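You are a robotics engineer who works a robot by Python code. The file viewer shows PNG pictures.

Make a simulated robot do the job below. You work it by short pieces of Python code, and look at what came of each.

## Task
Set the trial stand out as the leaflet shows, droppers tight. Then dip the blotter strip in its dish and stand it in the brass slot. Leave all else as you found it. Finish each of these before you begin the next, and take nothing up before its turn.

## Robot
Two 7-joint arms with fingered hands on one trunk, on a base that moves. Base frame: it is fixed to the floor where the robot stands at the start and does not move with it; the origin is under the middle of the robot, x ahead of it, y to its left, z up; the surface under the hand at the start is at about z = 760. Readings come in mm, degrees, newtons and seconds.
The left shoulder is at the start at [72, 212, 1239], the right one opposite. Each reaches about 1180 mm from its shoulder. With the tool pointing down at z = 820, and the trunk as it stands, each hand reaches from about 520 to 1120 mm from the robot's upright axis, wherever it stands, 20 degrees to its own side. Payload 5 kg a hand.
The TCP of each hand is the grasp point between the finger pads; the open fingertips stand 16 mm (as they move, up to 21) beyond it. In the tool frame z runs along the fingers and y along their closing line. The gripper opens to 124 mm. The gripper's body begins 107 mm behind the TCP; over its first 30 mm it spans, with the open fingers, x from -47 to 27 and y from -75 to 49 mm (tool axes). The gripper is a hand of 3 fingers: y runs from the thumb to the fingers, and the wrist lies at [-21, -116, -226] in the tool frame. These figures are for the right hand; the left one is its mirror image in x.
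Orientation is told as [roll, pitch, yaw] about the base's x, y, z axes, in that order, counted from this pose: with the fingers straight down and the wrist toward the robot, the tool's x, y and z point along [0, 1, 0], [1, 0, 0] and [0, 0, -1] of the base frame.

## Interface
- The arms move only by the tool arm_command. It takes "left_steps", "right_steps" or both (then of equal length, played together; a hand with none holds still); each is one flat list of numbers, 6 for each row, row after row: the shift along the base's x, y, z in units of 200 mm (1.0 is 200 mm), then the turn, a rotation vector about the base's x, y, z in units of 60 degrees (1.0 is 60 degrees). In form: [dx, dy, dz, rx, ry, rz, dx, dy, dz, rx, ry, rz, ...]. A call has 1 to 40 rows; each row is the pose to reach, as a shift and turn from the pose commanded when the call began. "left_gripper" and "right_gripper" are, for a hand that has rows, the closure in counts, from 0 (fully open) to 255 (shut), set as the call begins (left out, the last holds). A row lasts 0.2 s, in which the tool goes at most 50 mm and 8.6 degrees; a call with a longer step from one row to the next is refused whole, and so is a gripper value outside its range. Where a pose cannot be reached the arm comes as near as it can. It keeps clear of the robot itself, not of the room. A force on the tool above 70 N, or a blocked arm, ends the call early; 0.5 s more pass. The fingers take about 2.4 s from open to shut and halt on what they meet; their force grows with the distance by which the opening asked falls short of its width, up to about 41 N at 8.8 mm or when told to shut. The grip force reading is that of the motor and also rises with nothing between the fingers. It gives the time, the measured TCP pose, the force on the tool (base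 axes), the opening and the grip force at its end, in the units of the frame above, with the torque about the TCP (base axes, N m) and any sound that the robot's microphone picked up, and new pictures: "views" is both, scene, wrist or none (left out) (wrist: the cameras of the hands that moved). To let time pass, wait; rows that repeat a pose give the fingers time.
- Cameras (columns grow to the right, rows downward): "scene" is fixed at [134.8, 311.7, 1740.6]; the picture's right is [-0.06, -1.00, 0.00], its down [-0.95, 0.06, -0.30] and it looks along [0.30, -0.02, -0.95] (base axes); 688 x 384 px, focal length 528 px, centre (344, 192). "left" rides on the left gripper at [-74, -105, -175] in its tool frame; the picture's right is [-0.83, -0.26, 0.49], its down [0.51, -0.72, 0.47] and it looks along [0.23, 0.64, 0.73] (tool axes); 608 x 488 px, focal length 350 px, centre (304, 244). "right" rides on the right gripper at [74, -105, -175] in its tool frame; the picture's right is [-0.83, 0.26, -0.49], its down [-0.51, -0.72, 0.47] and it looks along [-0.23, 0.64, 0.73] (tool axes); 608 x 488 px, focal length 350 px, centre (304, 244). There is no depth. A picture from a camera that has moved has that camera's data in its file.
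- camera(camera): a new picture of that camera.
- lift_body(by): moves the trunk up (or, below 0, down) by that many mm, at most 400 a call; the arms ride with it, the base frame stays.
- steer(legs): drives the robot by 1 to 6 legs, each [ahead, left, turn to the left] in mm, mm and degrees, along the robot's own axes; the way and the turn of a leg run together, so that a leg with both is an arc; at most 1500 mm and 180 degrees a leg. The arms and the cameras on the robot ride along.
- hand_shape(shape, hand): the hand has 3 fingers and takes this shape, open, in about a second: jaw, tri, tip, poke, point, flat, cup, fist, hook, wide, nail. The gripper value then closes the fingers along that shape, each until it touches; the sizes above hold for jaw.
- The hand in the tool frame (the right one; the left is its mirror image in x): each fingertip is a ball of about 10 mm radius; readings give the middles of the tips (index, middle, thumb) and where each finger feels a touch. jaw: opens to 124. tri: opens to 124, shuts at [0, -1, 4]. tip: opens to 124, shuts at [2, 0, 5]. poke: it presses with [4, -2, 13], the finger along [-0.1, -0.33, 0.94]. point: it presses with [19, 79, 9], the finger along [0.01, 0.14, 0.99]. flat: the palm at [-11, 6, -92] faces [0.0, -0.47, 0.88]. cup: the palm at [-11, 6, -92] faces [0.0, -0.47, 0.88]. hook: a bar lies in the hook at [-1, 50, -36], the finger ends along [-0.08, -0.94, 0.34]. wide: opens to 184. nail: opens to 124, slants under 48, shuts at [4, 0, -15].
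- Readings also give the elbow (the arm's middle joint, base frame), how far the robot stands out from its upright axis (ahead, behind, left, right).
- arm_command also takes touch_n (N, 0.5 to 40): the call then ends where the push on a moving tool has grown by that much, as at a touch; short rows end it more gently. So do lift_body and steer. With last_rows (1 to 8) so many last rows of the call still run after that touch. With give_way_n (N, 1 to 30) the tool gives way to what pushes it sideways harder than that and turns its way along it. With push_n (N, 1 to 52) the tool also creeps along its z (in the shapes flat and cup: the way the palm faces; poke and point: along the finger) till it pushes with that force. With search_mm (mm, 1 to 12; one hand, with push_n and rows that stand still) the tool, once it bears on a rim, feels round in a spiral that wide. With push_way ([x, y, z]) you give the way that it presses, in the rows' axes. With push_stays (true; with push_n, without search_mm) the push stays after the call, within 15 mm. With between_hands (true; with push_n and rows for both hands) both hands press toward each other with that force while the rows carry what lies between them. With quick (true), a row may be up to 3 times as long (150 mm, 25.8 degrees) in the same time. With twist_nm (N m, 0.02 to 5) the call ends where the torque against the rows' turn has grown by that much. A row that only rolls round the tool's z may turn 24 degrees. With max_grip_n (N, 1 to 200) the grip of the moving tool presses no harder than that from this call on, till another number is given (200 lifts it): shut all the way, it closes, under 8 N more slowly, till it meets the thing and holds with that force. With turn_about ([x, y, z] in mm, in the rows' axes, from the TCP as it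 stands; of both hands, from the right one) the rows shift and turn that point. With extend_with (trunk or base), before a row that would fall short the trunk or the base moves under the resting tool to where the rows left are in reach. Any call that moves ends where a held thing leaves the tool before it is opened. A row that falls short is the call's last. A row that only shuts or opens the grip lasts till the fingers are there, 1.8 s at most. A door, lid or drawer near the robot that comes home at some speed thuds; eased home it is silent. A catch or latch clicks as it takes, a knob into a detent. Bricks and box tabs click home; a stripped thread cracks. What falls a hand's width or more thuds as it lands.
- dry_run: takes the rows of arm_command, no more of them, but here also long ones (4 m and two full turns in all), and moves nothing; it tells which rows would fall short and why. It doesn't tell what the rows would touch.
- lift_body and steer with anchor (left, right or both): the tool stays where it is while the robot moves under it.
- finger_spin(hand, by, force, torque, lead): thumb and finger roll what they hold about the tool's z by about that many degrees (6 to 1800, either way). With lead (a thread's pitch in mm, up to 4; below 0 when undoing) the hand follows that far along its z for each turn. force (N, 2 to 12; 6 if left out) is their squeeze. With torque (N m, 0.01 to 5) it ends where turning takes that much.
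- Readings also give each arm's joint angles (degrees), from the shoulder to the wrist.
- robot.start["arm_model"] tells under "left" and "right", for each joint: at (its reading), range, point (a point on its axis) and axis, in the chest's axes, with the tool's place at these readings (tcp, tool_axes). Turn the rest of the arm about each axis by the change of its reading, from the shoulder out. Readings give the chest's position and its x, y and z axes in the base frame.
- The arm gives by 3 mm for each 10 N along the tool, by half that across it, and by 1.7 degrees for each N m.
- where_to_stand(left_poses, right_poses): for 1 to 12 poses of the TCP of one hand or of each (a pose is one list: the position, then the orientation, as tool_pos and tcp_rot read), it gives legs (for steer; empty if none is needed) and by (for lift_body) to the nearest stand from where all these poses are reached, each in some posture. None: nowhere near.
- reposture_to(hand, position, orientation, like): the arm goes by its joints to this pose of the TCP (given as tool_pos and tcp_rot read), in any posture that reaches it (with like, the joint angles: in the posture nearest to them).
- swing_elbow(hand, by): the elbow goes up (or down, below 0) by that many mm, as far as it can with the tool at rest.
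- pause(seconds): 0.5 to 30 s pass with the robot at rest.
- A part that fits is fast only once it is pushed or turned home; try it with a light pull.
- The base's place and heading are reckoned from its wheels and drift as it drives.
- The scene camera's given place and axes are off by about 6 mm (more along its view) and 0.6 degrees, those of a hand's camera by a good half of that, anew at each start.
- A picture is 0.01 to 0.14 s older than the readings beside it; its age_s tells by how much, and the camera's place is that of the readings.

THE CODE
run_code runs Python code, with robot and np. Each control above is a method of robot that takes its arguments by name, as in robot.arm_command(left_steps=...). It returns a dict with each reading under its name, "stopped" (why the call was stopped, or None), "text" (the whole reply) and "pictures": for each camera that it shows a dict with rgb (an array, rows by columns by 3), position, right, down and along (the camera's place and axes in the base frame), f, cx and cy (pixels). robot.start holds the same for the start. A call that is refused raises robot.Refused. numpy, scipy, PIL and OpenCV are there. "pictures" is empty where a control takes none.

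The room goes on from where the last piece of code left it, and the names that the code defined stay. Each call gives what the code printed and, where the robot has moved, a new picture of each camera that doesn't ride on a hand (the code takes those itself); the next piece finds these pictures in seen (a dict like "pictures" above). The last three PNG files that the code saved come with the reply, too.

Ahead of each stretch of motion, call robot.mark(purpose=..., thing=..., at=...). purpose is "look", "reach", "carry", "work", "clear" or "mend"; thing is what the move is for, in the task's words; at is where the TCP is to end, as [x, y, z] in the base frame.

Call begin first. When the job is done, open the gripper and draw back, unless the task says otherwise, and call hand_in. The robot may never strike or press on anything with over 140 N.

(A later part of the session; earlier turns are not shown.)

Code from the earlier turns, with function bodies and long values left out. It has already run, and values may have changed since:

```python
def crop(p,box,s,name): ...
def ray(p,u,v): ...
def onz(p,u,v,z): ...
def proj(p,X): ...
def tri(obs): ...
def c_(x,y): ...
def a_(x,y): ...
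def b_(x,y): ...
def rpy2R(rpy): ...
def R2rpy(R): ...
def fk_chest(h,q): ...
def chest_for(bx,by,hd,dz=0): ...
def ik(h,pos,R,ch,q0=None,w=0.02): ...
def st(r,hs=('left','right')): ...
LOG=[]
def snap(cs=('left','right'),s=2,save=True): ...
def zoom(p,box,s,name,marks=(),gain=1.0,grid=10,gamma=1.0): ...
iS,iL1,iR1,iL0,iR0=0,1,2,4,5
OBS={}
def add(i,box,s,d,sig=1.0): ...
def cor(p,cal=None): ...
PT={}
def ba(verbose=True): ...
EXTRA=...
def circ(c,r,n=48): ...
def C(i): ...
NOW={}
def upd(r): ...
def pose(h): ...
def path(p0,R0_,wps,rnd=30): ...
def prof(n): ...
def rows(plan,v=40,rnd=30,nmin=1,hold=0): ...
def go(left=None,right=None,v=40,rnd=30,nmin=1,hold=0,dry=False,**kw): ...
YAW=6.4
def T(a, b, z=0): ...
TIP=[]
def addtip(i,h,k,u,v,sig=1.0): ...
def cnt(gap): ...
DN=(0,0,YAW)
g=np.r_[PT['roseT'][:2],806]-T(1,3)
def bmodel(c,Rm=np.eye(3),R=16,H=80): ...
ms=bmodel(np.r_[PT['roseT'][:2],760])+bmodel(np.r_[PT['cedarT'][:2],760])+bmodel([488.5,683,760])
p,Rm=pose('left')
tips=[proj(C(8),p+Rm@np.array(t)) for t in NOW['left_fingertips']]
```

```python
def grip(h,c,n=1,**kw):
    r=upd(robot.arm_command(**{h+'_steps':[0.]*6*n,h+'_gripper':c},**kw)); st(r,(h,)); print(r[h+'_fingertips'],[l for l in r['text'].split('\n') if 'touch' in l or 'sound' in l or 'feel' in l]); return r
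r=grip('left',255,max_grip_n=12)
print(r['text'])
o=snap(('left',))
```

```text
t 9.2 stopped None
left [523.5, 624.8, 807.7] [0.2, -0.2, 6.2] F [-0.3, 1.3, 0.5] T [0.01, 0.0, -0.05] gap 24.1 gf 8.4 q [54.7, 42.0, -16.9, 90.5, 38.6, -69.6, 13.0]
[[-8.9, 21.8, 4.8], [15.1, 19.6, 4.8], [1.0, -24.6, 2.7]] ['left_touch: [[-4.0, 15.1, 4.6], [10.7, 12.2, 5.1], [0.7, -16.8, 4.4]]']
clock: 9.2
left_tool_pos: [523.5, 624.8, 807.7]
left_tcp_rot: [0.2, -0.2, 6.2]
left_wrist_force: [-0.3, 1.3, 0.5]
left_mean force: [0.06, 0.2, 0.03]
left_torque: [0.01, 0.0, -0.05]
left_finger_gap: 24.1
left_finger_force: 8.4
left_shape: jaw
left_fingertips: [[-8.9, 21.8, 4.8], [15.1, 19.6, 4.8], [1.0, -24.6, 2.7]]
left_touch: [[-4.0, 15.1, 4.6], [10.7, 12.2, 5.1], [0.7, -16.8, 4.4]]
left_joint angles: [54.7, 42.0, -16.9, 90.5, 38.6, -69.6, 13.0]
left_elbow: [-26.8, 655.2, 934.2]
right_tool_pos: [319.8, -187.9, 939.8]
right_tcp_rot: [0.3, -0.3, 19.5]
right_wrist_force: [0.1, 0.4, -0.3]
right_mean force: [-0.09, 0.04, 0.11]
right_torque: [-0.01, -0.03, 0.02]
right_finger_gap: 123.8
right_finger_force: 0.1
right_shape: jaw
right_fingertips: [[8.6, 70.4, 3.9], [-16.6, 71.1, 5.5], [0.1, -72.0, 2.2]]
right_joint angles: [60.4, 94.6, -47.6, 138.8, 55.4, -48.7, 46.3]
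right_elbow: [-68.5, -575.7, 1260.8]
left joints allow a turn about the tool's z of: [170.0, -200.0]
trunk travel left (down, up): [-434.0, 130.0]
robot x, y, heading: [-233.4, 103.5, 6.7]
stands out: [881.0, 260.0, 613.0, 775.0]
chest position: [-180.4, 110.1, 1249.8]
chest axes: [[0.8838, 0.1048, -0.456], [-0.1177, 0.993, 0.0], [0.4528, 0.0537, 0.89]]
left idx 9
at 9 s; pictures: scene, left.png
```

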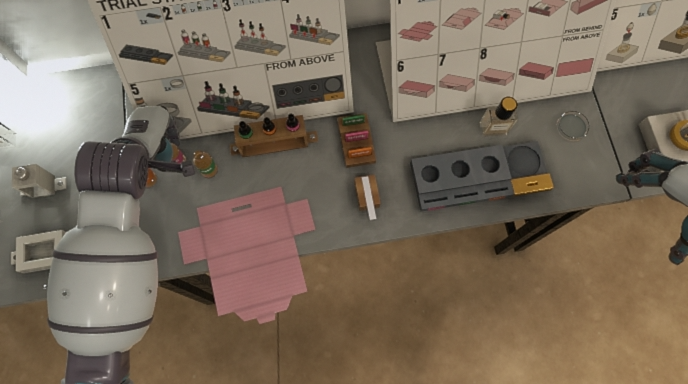

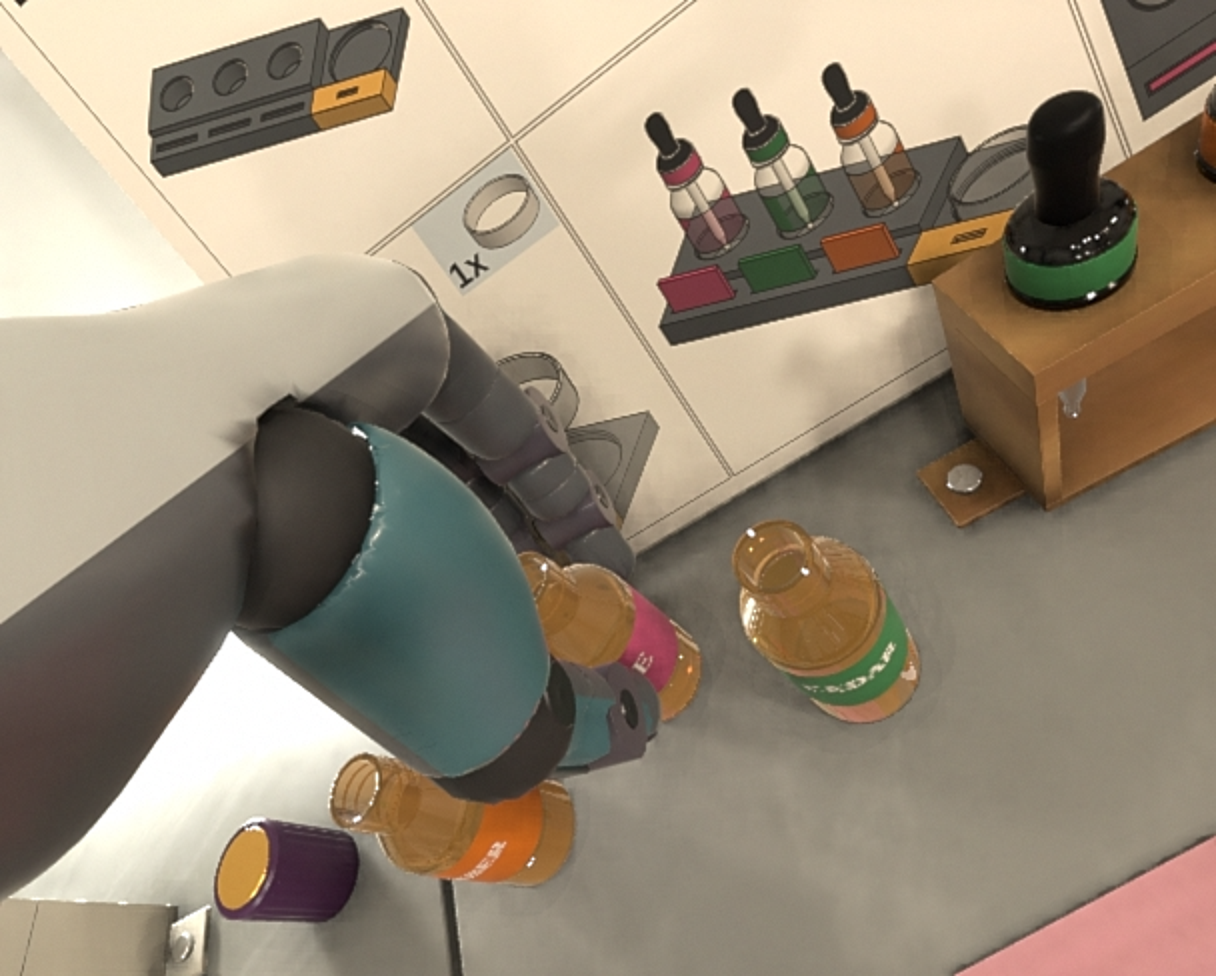

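```python
def ccenter(t):
    t=np.array(t)[:,:2]; A=2*(t[1:]-t[0]); b=(t[1:]**2).sum(1)-(t[0]**2).sum(); c=np.linalg.solve(A,b); return c,np.linalg.norm(t[0]-c)
print(ccenter(NOW['left_touch']),ccenter(NOW['left_fingertips']))
p,_=pose('left')
tgt=np.r_[PT['h1'][:2],858]
robot.mark(purpose='carry',thing='rose bottle',at=[463,129,813])
r=go([(p+[0,0,100],DN),((460,480,910),DN),((460,190,890),DN),(tgt,DN)],v=42,rnd=45)
print(NOW['left_touch'],NOW['left_fingertips'])
o=snap()
```

```text
(array([ 0.6, -0.5]), np.float64(16.275313408747635)) (array([ 1.2, -0.3]), np.float64(24.293976477544287))
t 13.3 stopped None
left [462.7, 128.0, 854.2] [-0.1, 0.0, 6.3] F [0.5, -0.7, -0.7] T [0.04, -0.04, 0.01] gap 22.1 gf 8.6 q [62.0, 12.0, -45.5, 110.2, 7.2, -99.7, 47.3]
  > left_touch: [[-3.7, 15.6, 4.9], [11.1, 13.0, 4.8], [0.2, -16.6, 3.3]]
[[-3.7, 15.6, 4.9], [11.1, 13.0, 4.8], [0.2, -16.6, 3.3]] [[-7.7, 20.6, 5.3], [15.1, 19.6, 4.8], [0.0, -25.4, 4.3]]
left idx 10
right idx 11
at 13 s; pictures: scene, left.png, right.png
```

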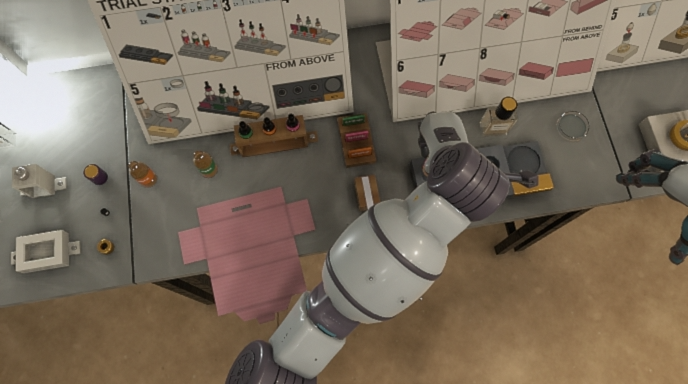

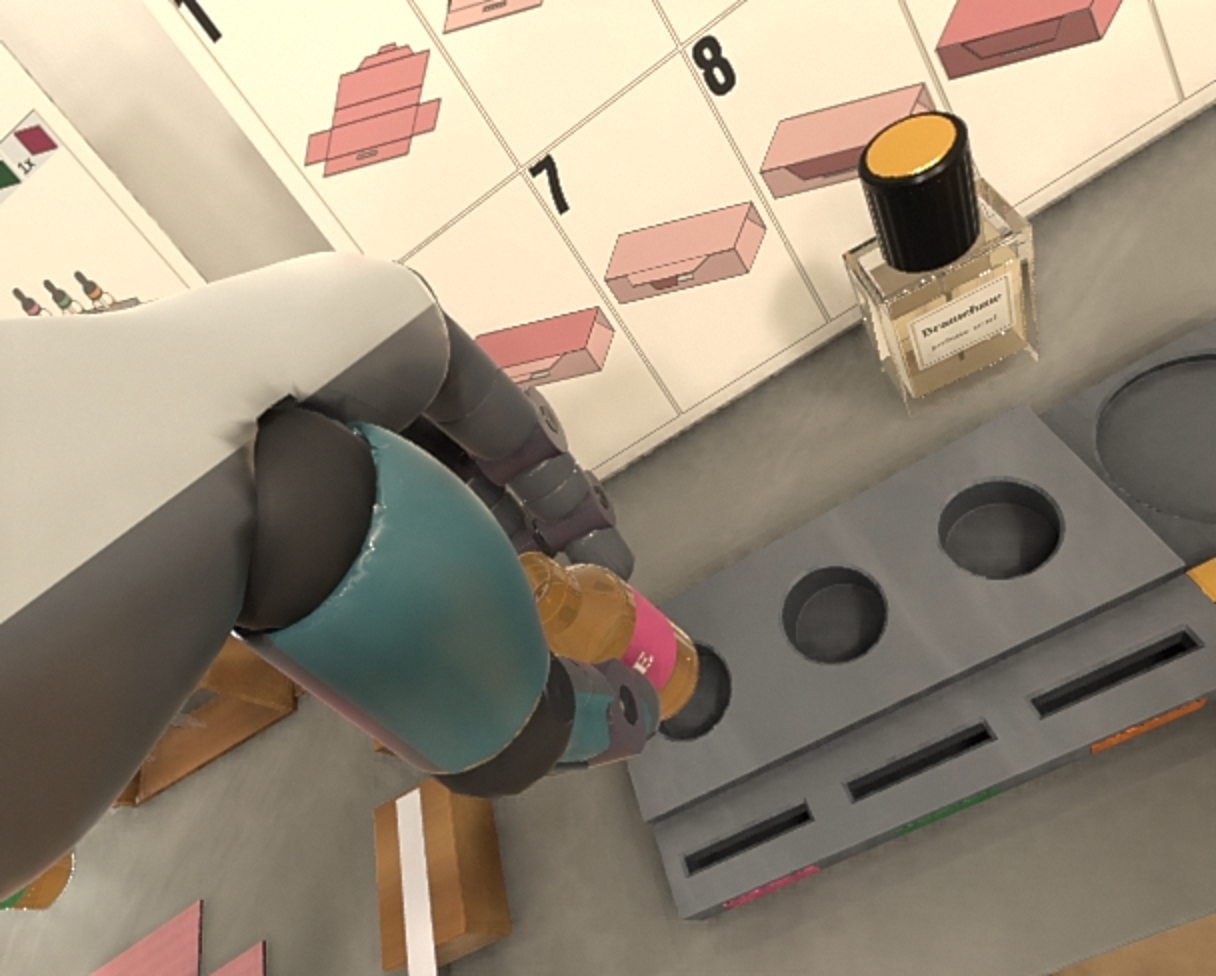

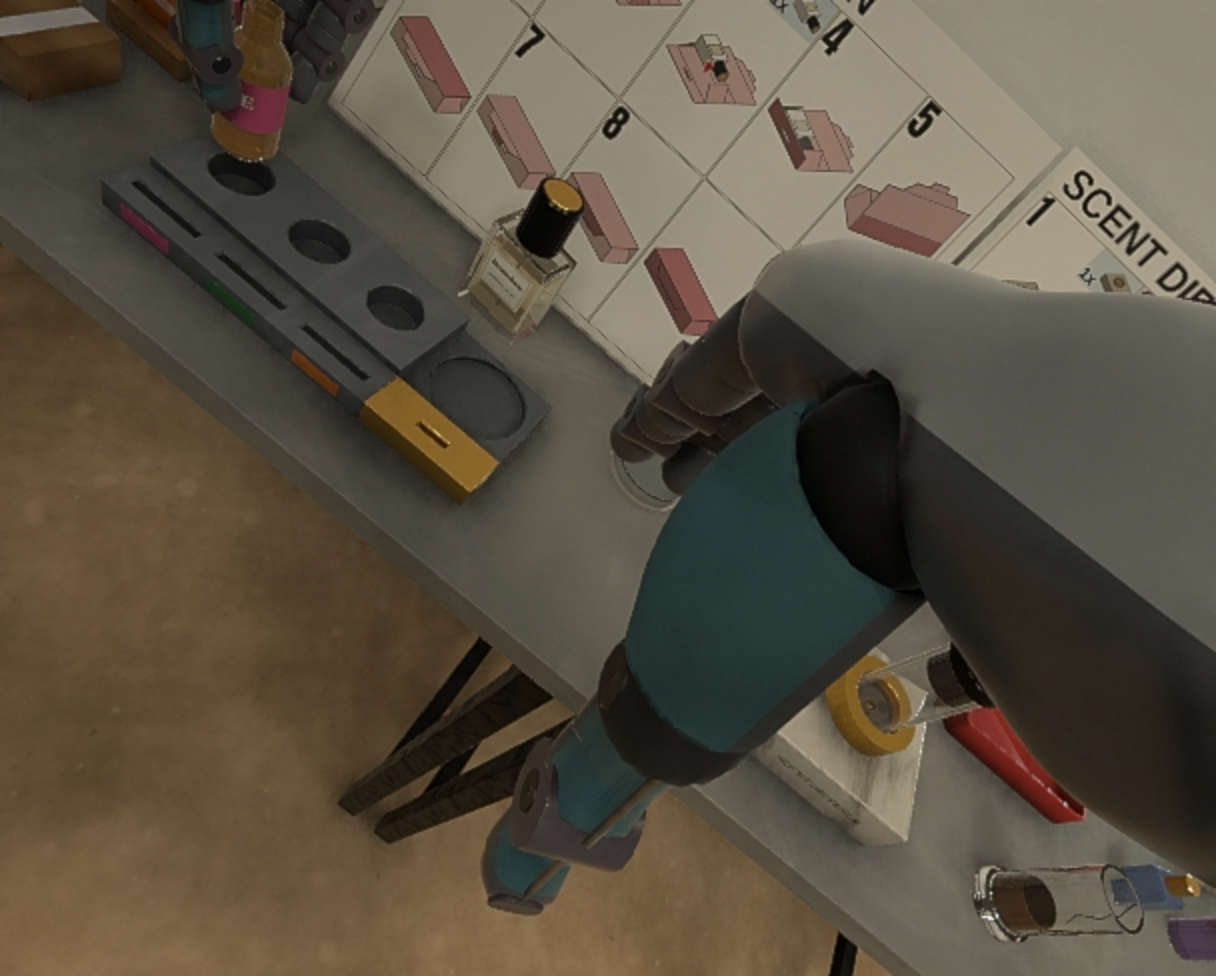

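```python
p,Rm=pose('left')
bb=p+Rm@np.array([0.6,-0.5,47.7])
ms=bmodel(bb)+[circ(PT[k],17.5) for k in('h1','h2','h3')]
zoom(LOG[10],(250,190,608,470),3.8,'a.png',[proj(C(10),m) for m in ms])
zoom(LOG[11],(60,0,220,140),7,'b.png',[proj(C(11),m) for m in ms],gain=1.6)
zoom(LOG[10],(170,330,330,488),5,'c.png')
```

```text
at 13 s; pictures: a.png, b.png, c.png
```

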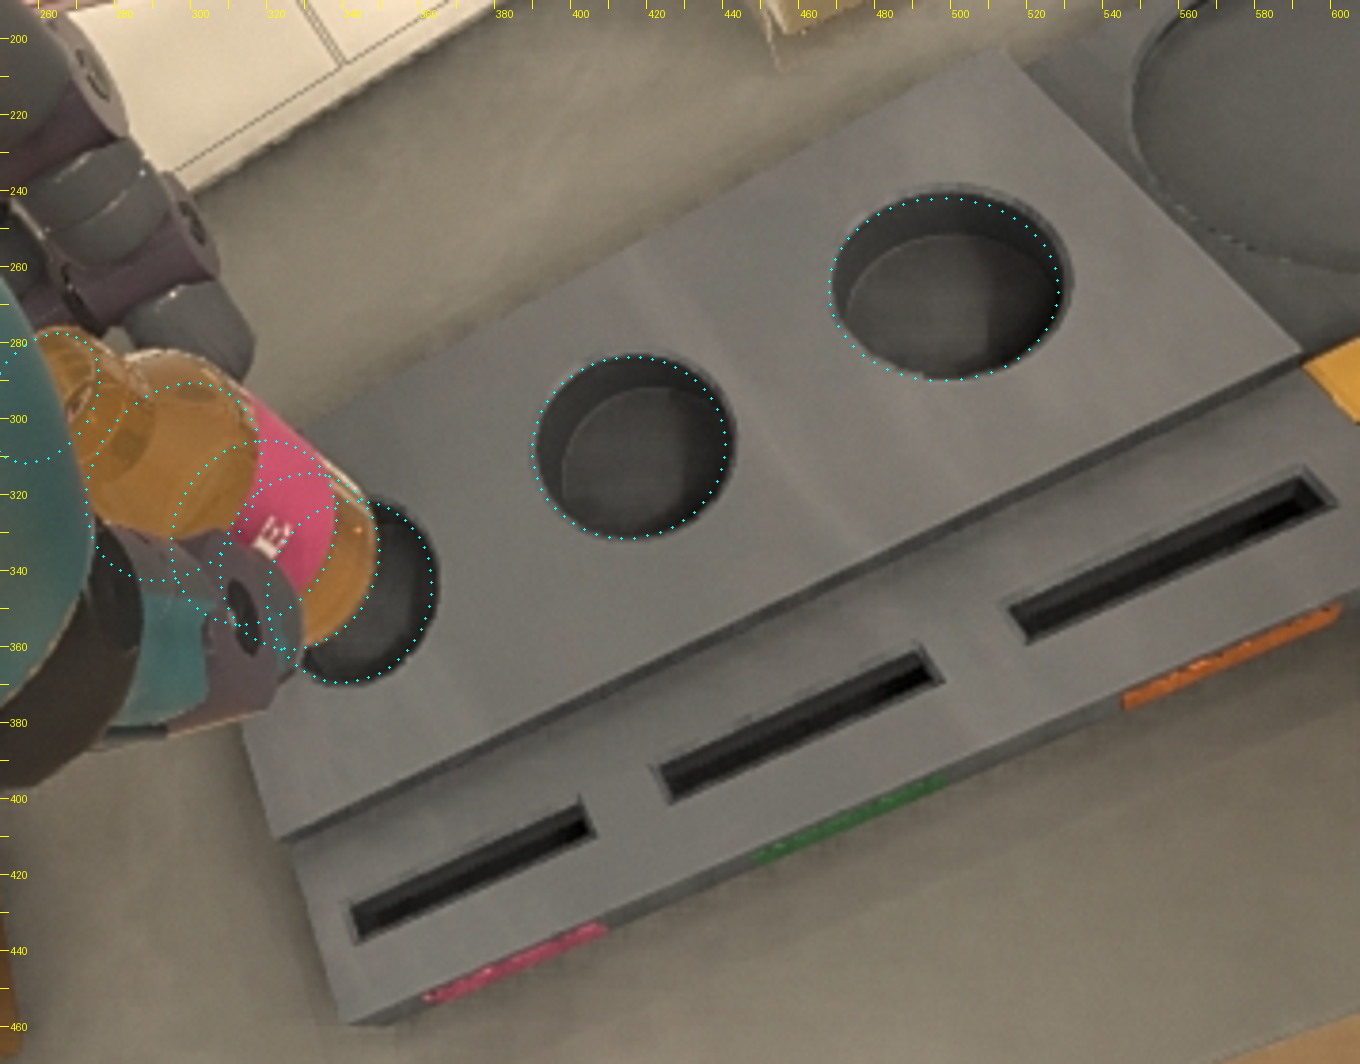

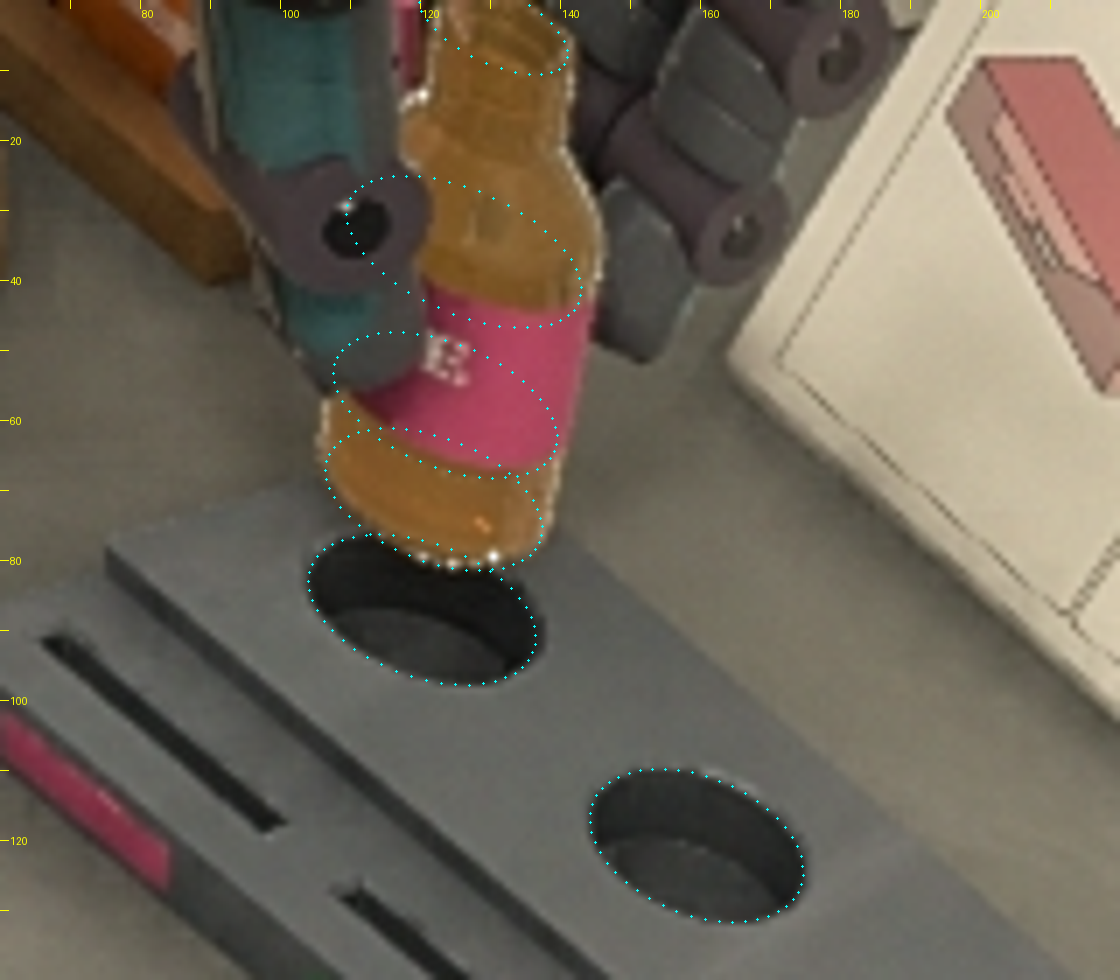

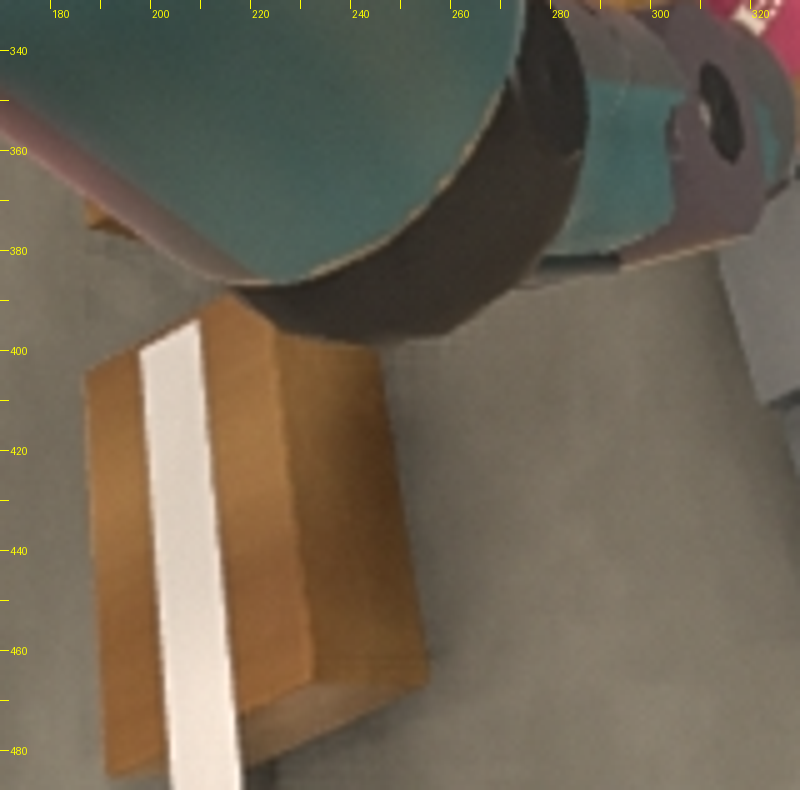

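```python
add(10,(250,190),3.8,dict(h2=(634,446),h3=(952,282),sML=(278,838),sFL=(345,1023),sBM=(1003,47),brBL=(1303,367),s1l=(353,921),s1r=(590,816),s2l=(661,783),s2r=(933,663),s3l=(1015,623),s3r=(1323,486)))
add(10,(170,330),5,dict(stFL=(140,351),stFR=(198,320),blFL=(85,374),blNR=(314,678),blNR0=(430,686)))
add(10,(0,0),2,dict(perf=(911,146),cA=(200,899),cB=(264,940)),1.3)
ba(['h1','h2','h3','s1l','s1r','s2l','s2r','s3l','s3r','stFL','stFR','cA','roseT','cedarT','perf'])
p,Rm=pose('left')
r=go([(p+[1.0,-0.6,-16],DN),(p+[1.0,-0.6,-46],DN)],v=10,touch_n=4)
```

```text
scene [2.12, 3.39, -10.73, 0.16, -0.3, -0.38] sd [2.71, 3.75, 1.7, 0.21, 0.15, 0.04]
left [2.05, 3.9, 6.96, 0.0, -0.08, -0.19] sd [0.74, 0.62, 1.56, 0.05, 0.06, 0.04]
right [4.86, 7.81, -0.03, -0.28, -0.41, 0.25] sd [0.99, 1.19, 1.67, 0.12, 0.13, 0.04]
drift [-2.77, 3.68, 0.07] sd [0.52, 0.7, 0.07]
cA [458.9 420.4 760.4] {0: 0.4, 2: 0.1, 4: 0.3, 1: 0.1, 10: 0.4}
stFL [459.5 261.9 789.1] {0: 0.6, 2: 0.4, 7: 0.8, 10: 0.0}
stFR [461.2 249.6 789.1] {0: 0.5, 2: 0.6, 7: 0.4, 10: 0.3}
h1 [462.1 128.1 783.2] {0: 0.2, 2: 0.3, 7: 0.4}
s1l [408.5 144.9 776.7] {0: 0.3, 2: 0.2, 7: 0.6, 10: 0.3}
s3r [427.4 -20.7 776.8] {0: 0.4, 2: 0.3, 7: 0.7, 10: 0.6}
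perf [561.5 -14.8 869.6] {0: 0.2, 5: 1.0, 7: 0.5, 10: 0.3}
roseT [524.8 627.3 838.8] {6: 0.2, 1: 1.5}
cedarT [503.4 563.5 837.7] {6: 0.7, 1: 0.9, 8: 0.4}
h2 [469.   68.3 783.1] {7: 0.2, 0: 0.3, 10: 0.1}
s1r [413.6  99.  776.9] {7: 0.7, 0: 0.3, 10: 0.2}
s2l [415.3  85.7 776.6] {7: 0.5, 0: 0.4, 10: 0.2}
s2r [420.4  39.1 776.9] {7: 0.7, 0: 0.2, 10: 0.2}
h3 [475.8   8.1 783.2] {7: 0.4, 0: 0.3, 10: 0.2}
s3l [422.4  25.4 776.5] {7: 0.8, 0: 0.4, 10: 0.3}
t 16.1 stopped stopped in row 8 (left hand): the force on the tool changed by as much as was asked; the commanded pose now lies on the row's line, as far along as the tool got
left [462.6, 127.8, 814.8] [-0.2, -0.1, 6.3] F [0.0, -0.6, -0.1] T [-0.04, -0.03, 0.01] gap 23.5 gf 11.5 q [59.7, 13.0, -46.7, 108.3, 5.9, -95.5, 48.1]
  > left_touch: [[-4.2, 15.2, 5.3], [10.9, 13.0, 4.9], [0.2, -15.2, 3.1]]
at 16 s; pictures: scene
```

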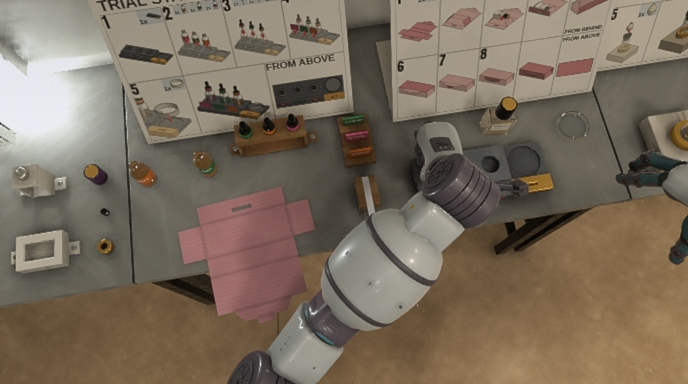

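```python
o=snap(('right',),save=False); zoom(o['right'],(60,0,220,140),5,'a.png',gain=1.6)
p,_=pose('left')
robot.mark(purpose='clear',thing='rose bottle',at=(p+[0,0,70]).tolist())
r=grip('left',cnt(50))
g=np.r_[PT['cedarT'][:2],806]-T(0,1.5)
robot.mark(purpose='reach',thing='cedar bottle',at=g.tolist())
r=go([(p+[0,0,85],DN),((450,330,905),DN),((470,500,900),DN),(g+[0,0,72],DN)],v=45,rnd=35)
o=snap()
```

```text
right idx 12
t 17.7 stopped None
left [462.5, 127.7, 814.6] [-0.2, 0.0, 6.3] F [1.3, 0.1, -0.5] T [0.03, -0.03, 0.03] gap 48.5 gf 0.0 q [59.7, 13.0, -46.7, 108.3, 5.9, -95.5, 48.1]
[[-9.6, 35.7, 5.0], [15.3, 34.3, 4.7], [0.6, -36.5, 3.5]] []
t 21.2 stopped None
left [502.5, 561.2, 876.4] [0.2, -0.2, 6.6] F [-0.4, 0.5, 0.6] T [-0.01, 0.01, -0.01] gap 48.3 gf 0.2 q [57.6, 44.7, -20.9, 101.5, 38.6, -77.9, 23.3]
left idx 13
right idx 14
at 21 s; pictures: scene, a.png, left.png, right.png
```

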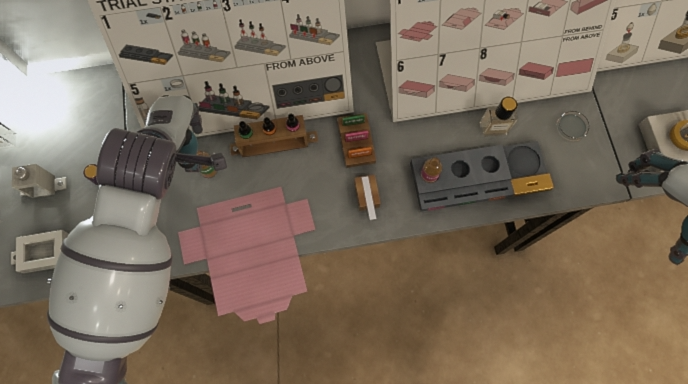

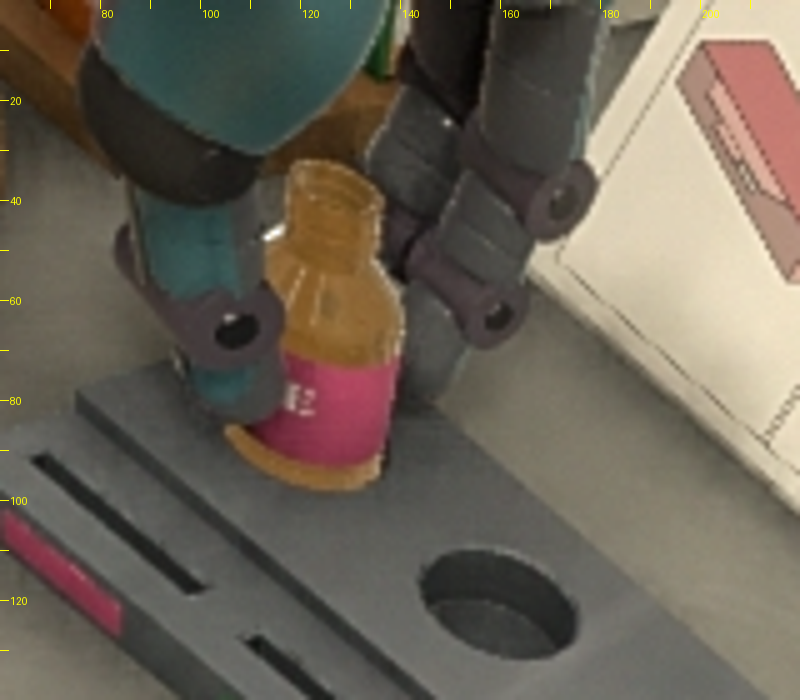

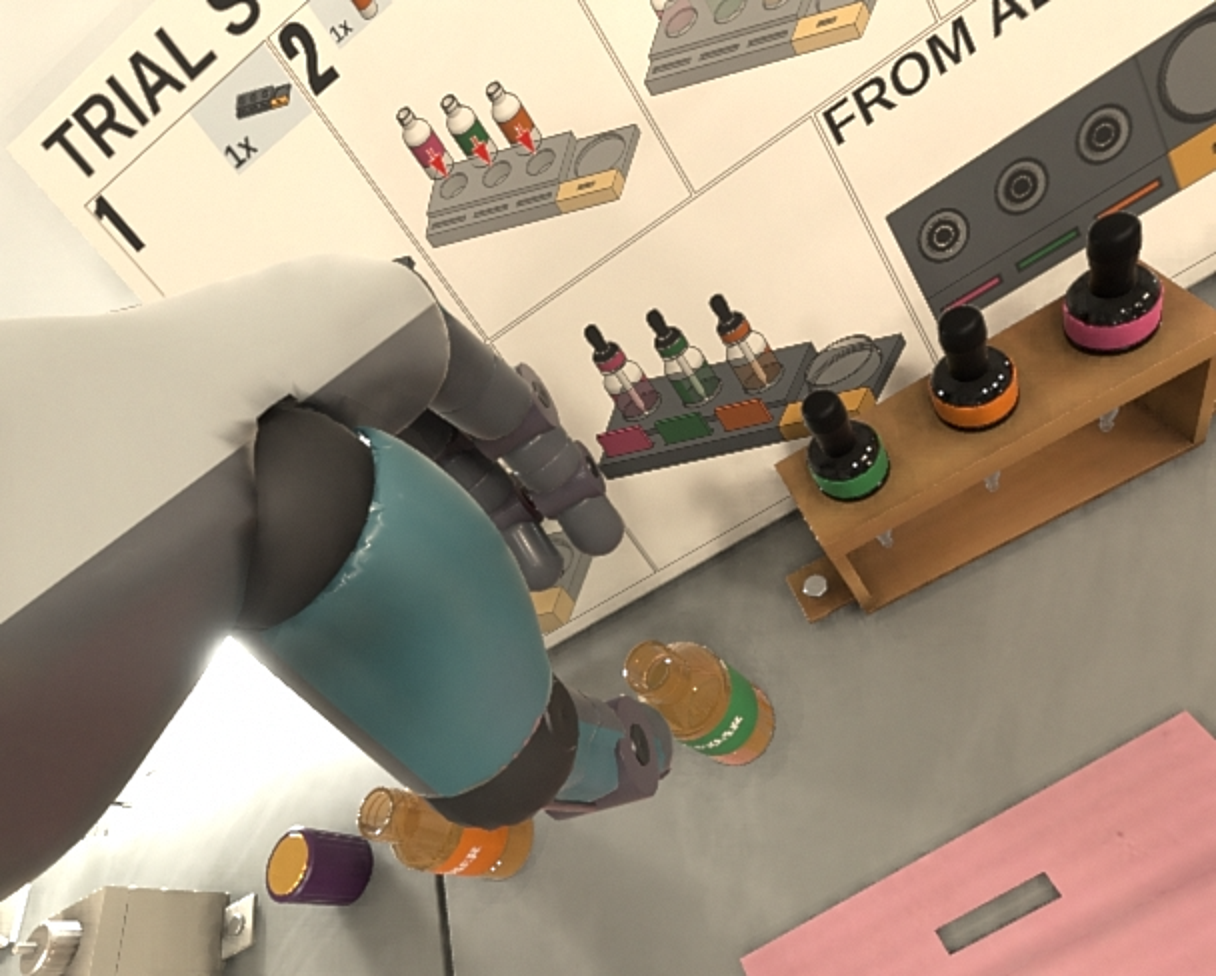

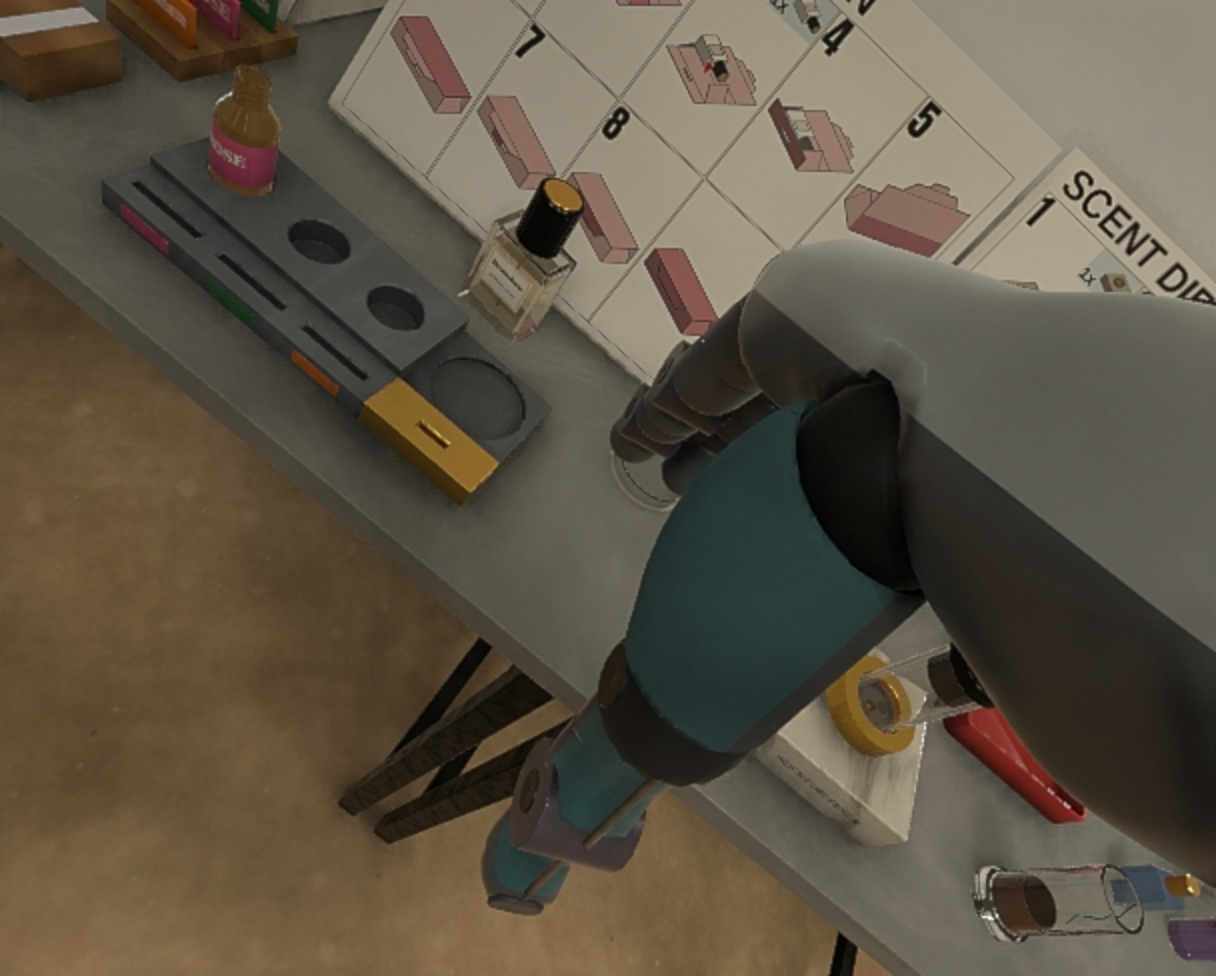

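```python
print(onz(C(13),651/2,666/2,839.5),onz(C(13),377/2,811/2,839.5))
add(13,(0,0),2,dict(scrL=(815,586),rkBL=(776,465),cedarT=(651,666),amberT=(377,811),cA=(1186,711),cD=(741,960),slotc=(998,912),faBL=(886,215),rkFR0=(1201,447),rkFL0=(867,614)),1.3)
add(8,(150,220),4,dict(amberT=(113,703)))
g=np.r_[PT['cedarT'][:2],807]-T(0,1.5)
r=go([(g,DN)],v=30)
r=grip('left',255,max_grip_n=12)
c,rad=ccenter(NOW['left_touch']);print(c,rad)
p,Rm=pose('left'); zg=p[2]-760
if abs(rad-16)<2:
    tgt=np.r_[PT['h2'][:2],783+zg+18]-T(c[1],c[0])
    robot.mark(purpose='carry',thing='cedar bottle',at=[tgt[0],tgt[1],814])
    r=go([(p+[0,0,70],DN),((465,450,900),DN),((460,220,925),DN),((tgt[0],tgt[1],925),DN),(tgt,DN)],v=42,rnd=30)
    o=snap(save=False)
    c,rad=ccenter(NOW['left_touch']);print(c,rad)
    p,Rm=pose('left');bb=p+Rm@np.r_[c,zg];print(bb,PT['h2'])
    ms=bmodel(bb)+[circ(PT[k],17.7) for k in('h2','h3')]
    zoom(o['left'],(250,230,480,420),5,'a.png',[proj(cor(o['left']),m) for m in ms])
    zoom(o['right'],(90,20,230,170),6,'b.png',[proj(cor(o['right']),m) for m in ms],gain=1.6)
```

```text
[501.4 561.6 839.5] [487.4 681.  839.5]
t 22.5 stopped None
left [504.4, 562.4, 808.0] [0.2, -0.1, 6.3] F [0.0, -0.4, 0.8] T [0.0, -0.02, -0.03] gap 48.3 gf 0.0 q [53.8, 43.1, -22.0, 98.0, 36.1, -71.5, 22.0]
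t 24.1 stopped None
left [504.4, 562.4, 808.2] [0.2, -0.1, 6.3] F [-0.1, 0.7, -0.3] T [0.0, 0.02, -0.01] gap 24.2 gf 4.8 q [53.8, 43.1, -22.0, 98.0, 36.1, -71.5, 22.0]
[[-7.4, 20.9, 5.4], [15.8, 16.2, 4.7], [0.2, -28.3, 4.1]] ['left_touch: [[-4.2, 14.2, 5.5], [11.4, 9.6, 4.9], [0.6, -18.5, 4.8]]']
[-0.5 -2. ] 16.57848281274156
t 28.3 stopped None
left [472.1, 67.9, 850.0] [-0.2, 0.4, 6.3] F [0.3, -0.4, -0.6] T [-0.02, 0.0, 0.01] gap 23.2 gf 8.3 q [73.4, 13.1, -60.1, 104.8, 15.2, -97.6, 61.8]
  > left_touch: [[-4.2, 14.0, 4.6], [11.1, 11.9, 4.8], [-0.2, -18.0, 3.7]]
left idx 15
right idx 16
[ 1.5 -1.5] 16.54119737020974
[470.1  69.  801.8] [469.   68.3 783.1]
at 28 s; pictures: scene, a.png, b.png
```

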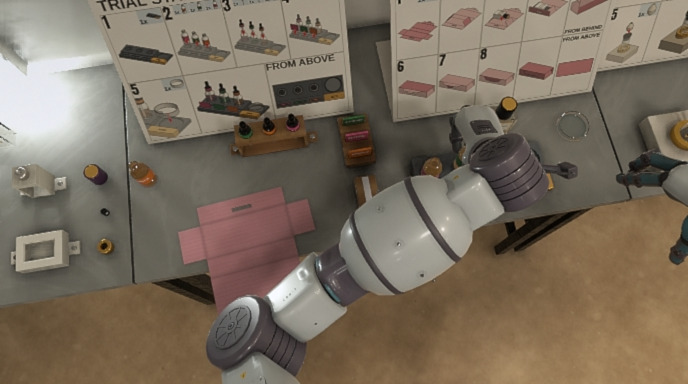

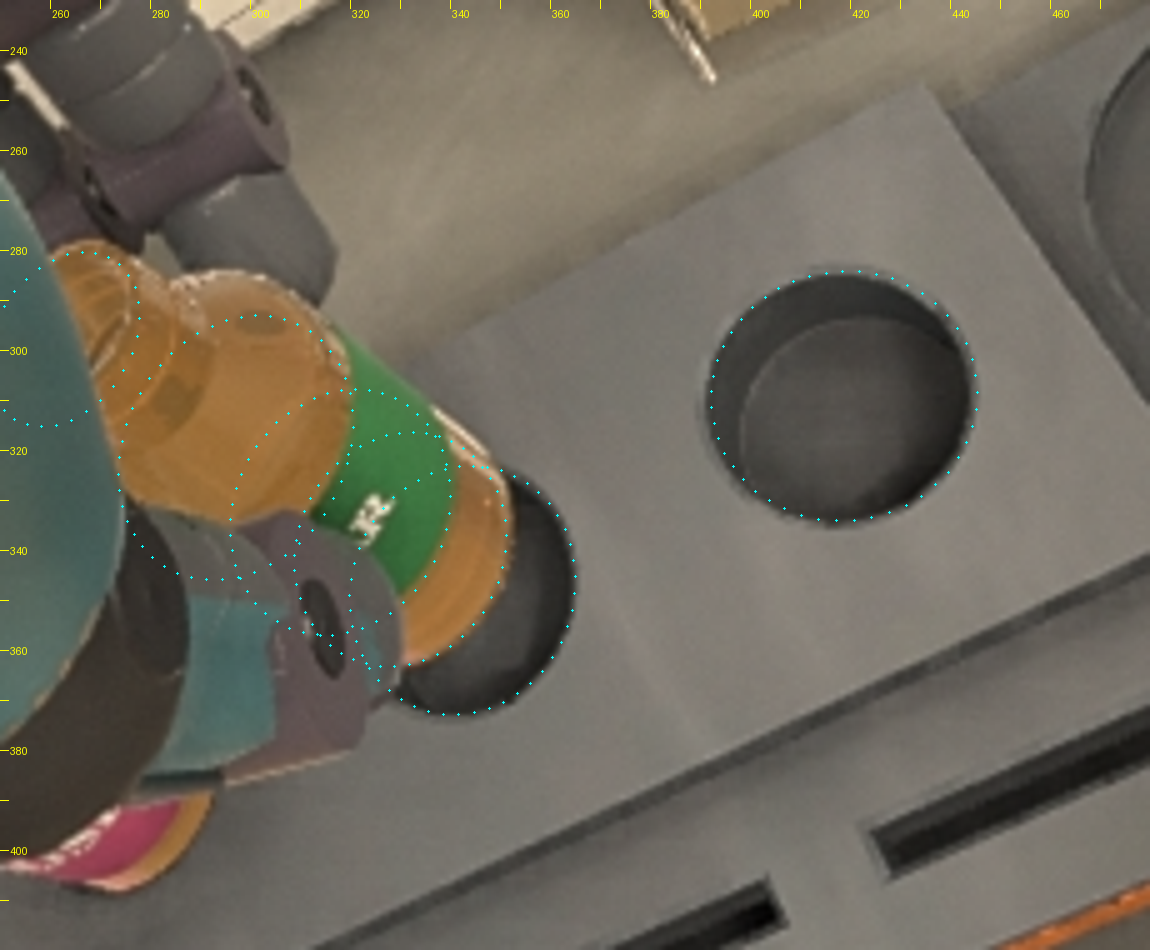

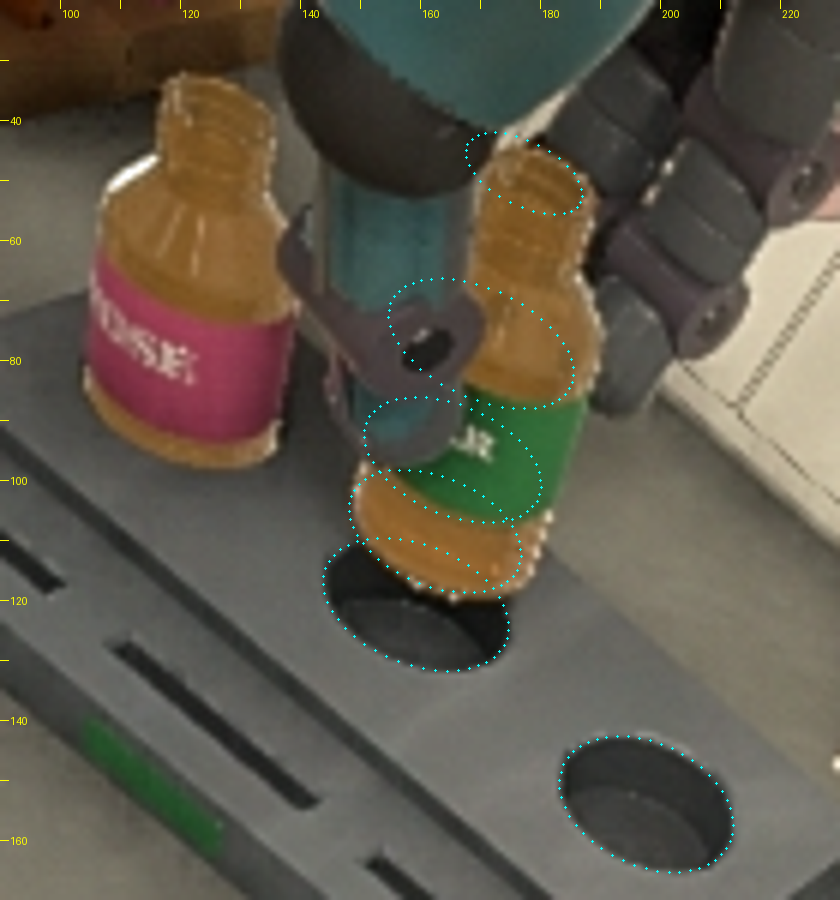

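```python
p,Rm=pose('left')
r=go([(p+[-2.0,-0.5,-10],DN),(p+[-2.0,-0.5,-41],DN)],v=10,rnd=5,touch_n=4)
o=snap(('right',),save=False); zoom(o['right'],(90,20,230,170),5,'a.png',gain=1.6)
```

```text
t 30.8 stopped stopped in row 8 (left hand): the force on the tool changed by as much as was asked; the commanded pose now lies on the row's line, as far along as the tool got
left [469.9, 68.5, 816.8] [0.2, -0.3, 6.3] F [0.2, -0.6, 1.5] T [-0.01, -0.03, -0.03] gap 22.9 gf 9.9 q [71.4, 13.8, -61.9, 103.9, 12.8, -94.7, 62.7]
  > left_touch: [[-5.6, 13.8, 4.9], [11.5, 11.0, 4.9], [1.4, -18.2, 4.3]]
right idx 17
at 31 s; pictures: scene, a.png
```

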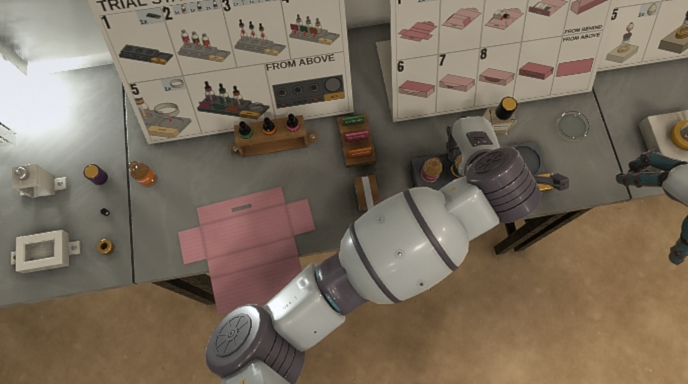

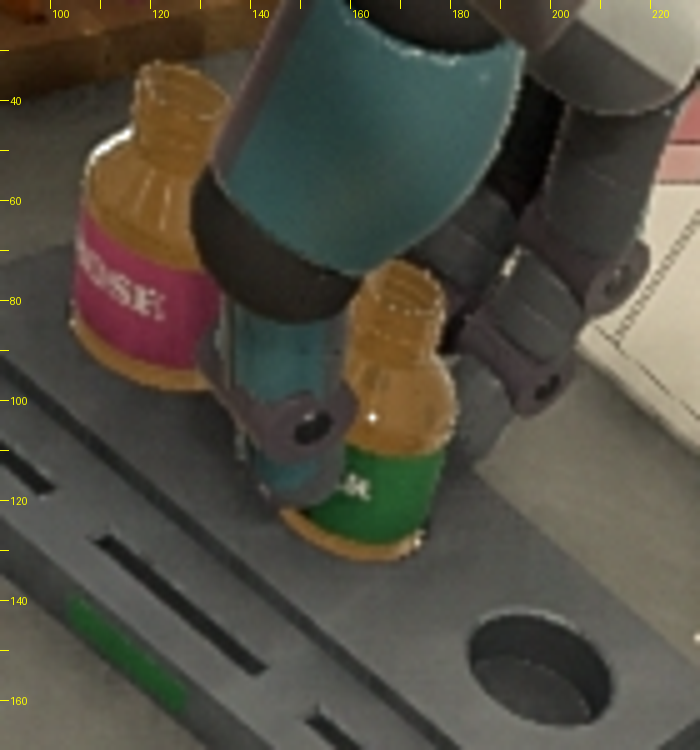

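```python
p,_=pose('left')
robot.mark(purpose='clear',thing='cedar bottle',at=(p+[0,0,70]).tolist())
r=grip('left',cnt(48))
g=np.array([487.6,681.5,807])-T(0,1.5)
robot.mark(purpose='reach',thing='amber bottle',at=g.tolist())
r=go([(p+[0,0,85],DN),((445,330,905),DN),((465,600,895),DN),(g+[0,0,70],DN)],v=45,rnd=30)
o=snap(('left',))
zoom(o['left'],(250,250,450,420),5,'a.png',[proj(cor(o['left']),m) for m in bmodel([487.6,681.5,759.5])])
```

```text
t 32.4 stopped None
left [469.8, 68.5, 816.5] [0.2, -0.2, 6.3] F [-0.6, 0.4, -0.7] T [-0.03, 0.01, 0.02] gap 48.0 gf 0.0 q [71.4, 13.8, -61.9, 103.9, 12.8, -94.7, 62.7]
[[-7.5, 33.7, 4.3], [16.0, 34.1, 5.2], [-0.2, -35.5, 4.6]] []
t 36.7 stopped None
left [485.8, 680.3, 873.9] [0.0, 0.0, 6.7] F [0.2, -0.5, -0.5] T [0.0, 0.02, 0.0] gap 48.0 gf 0.0 q [62.2, 60.6, -31.7, 94.0, 54.2, -63.2, 20.8]
left idx 18
at 37 s; pictures: scene, left.png, a.png
```

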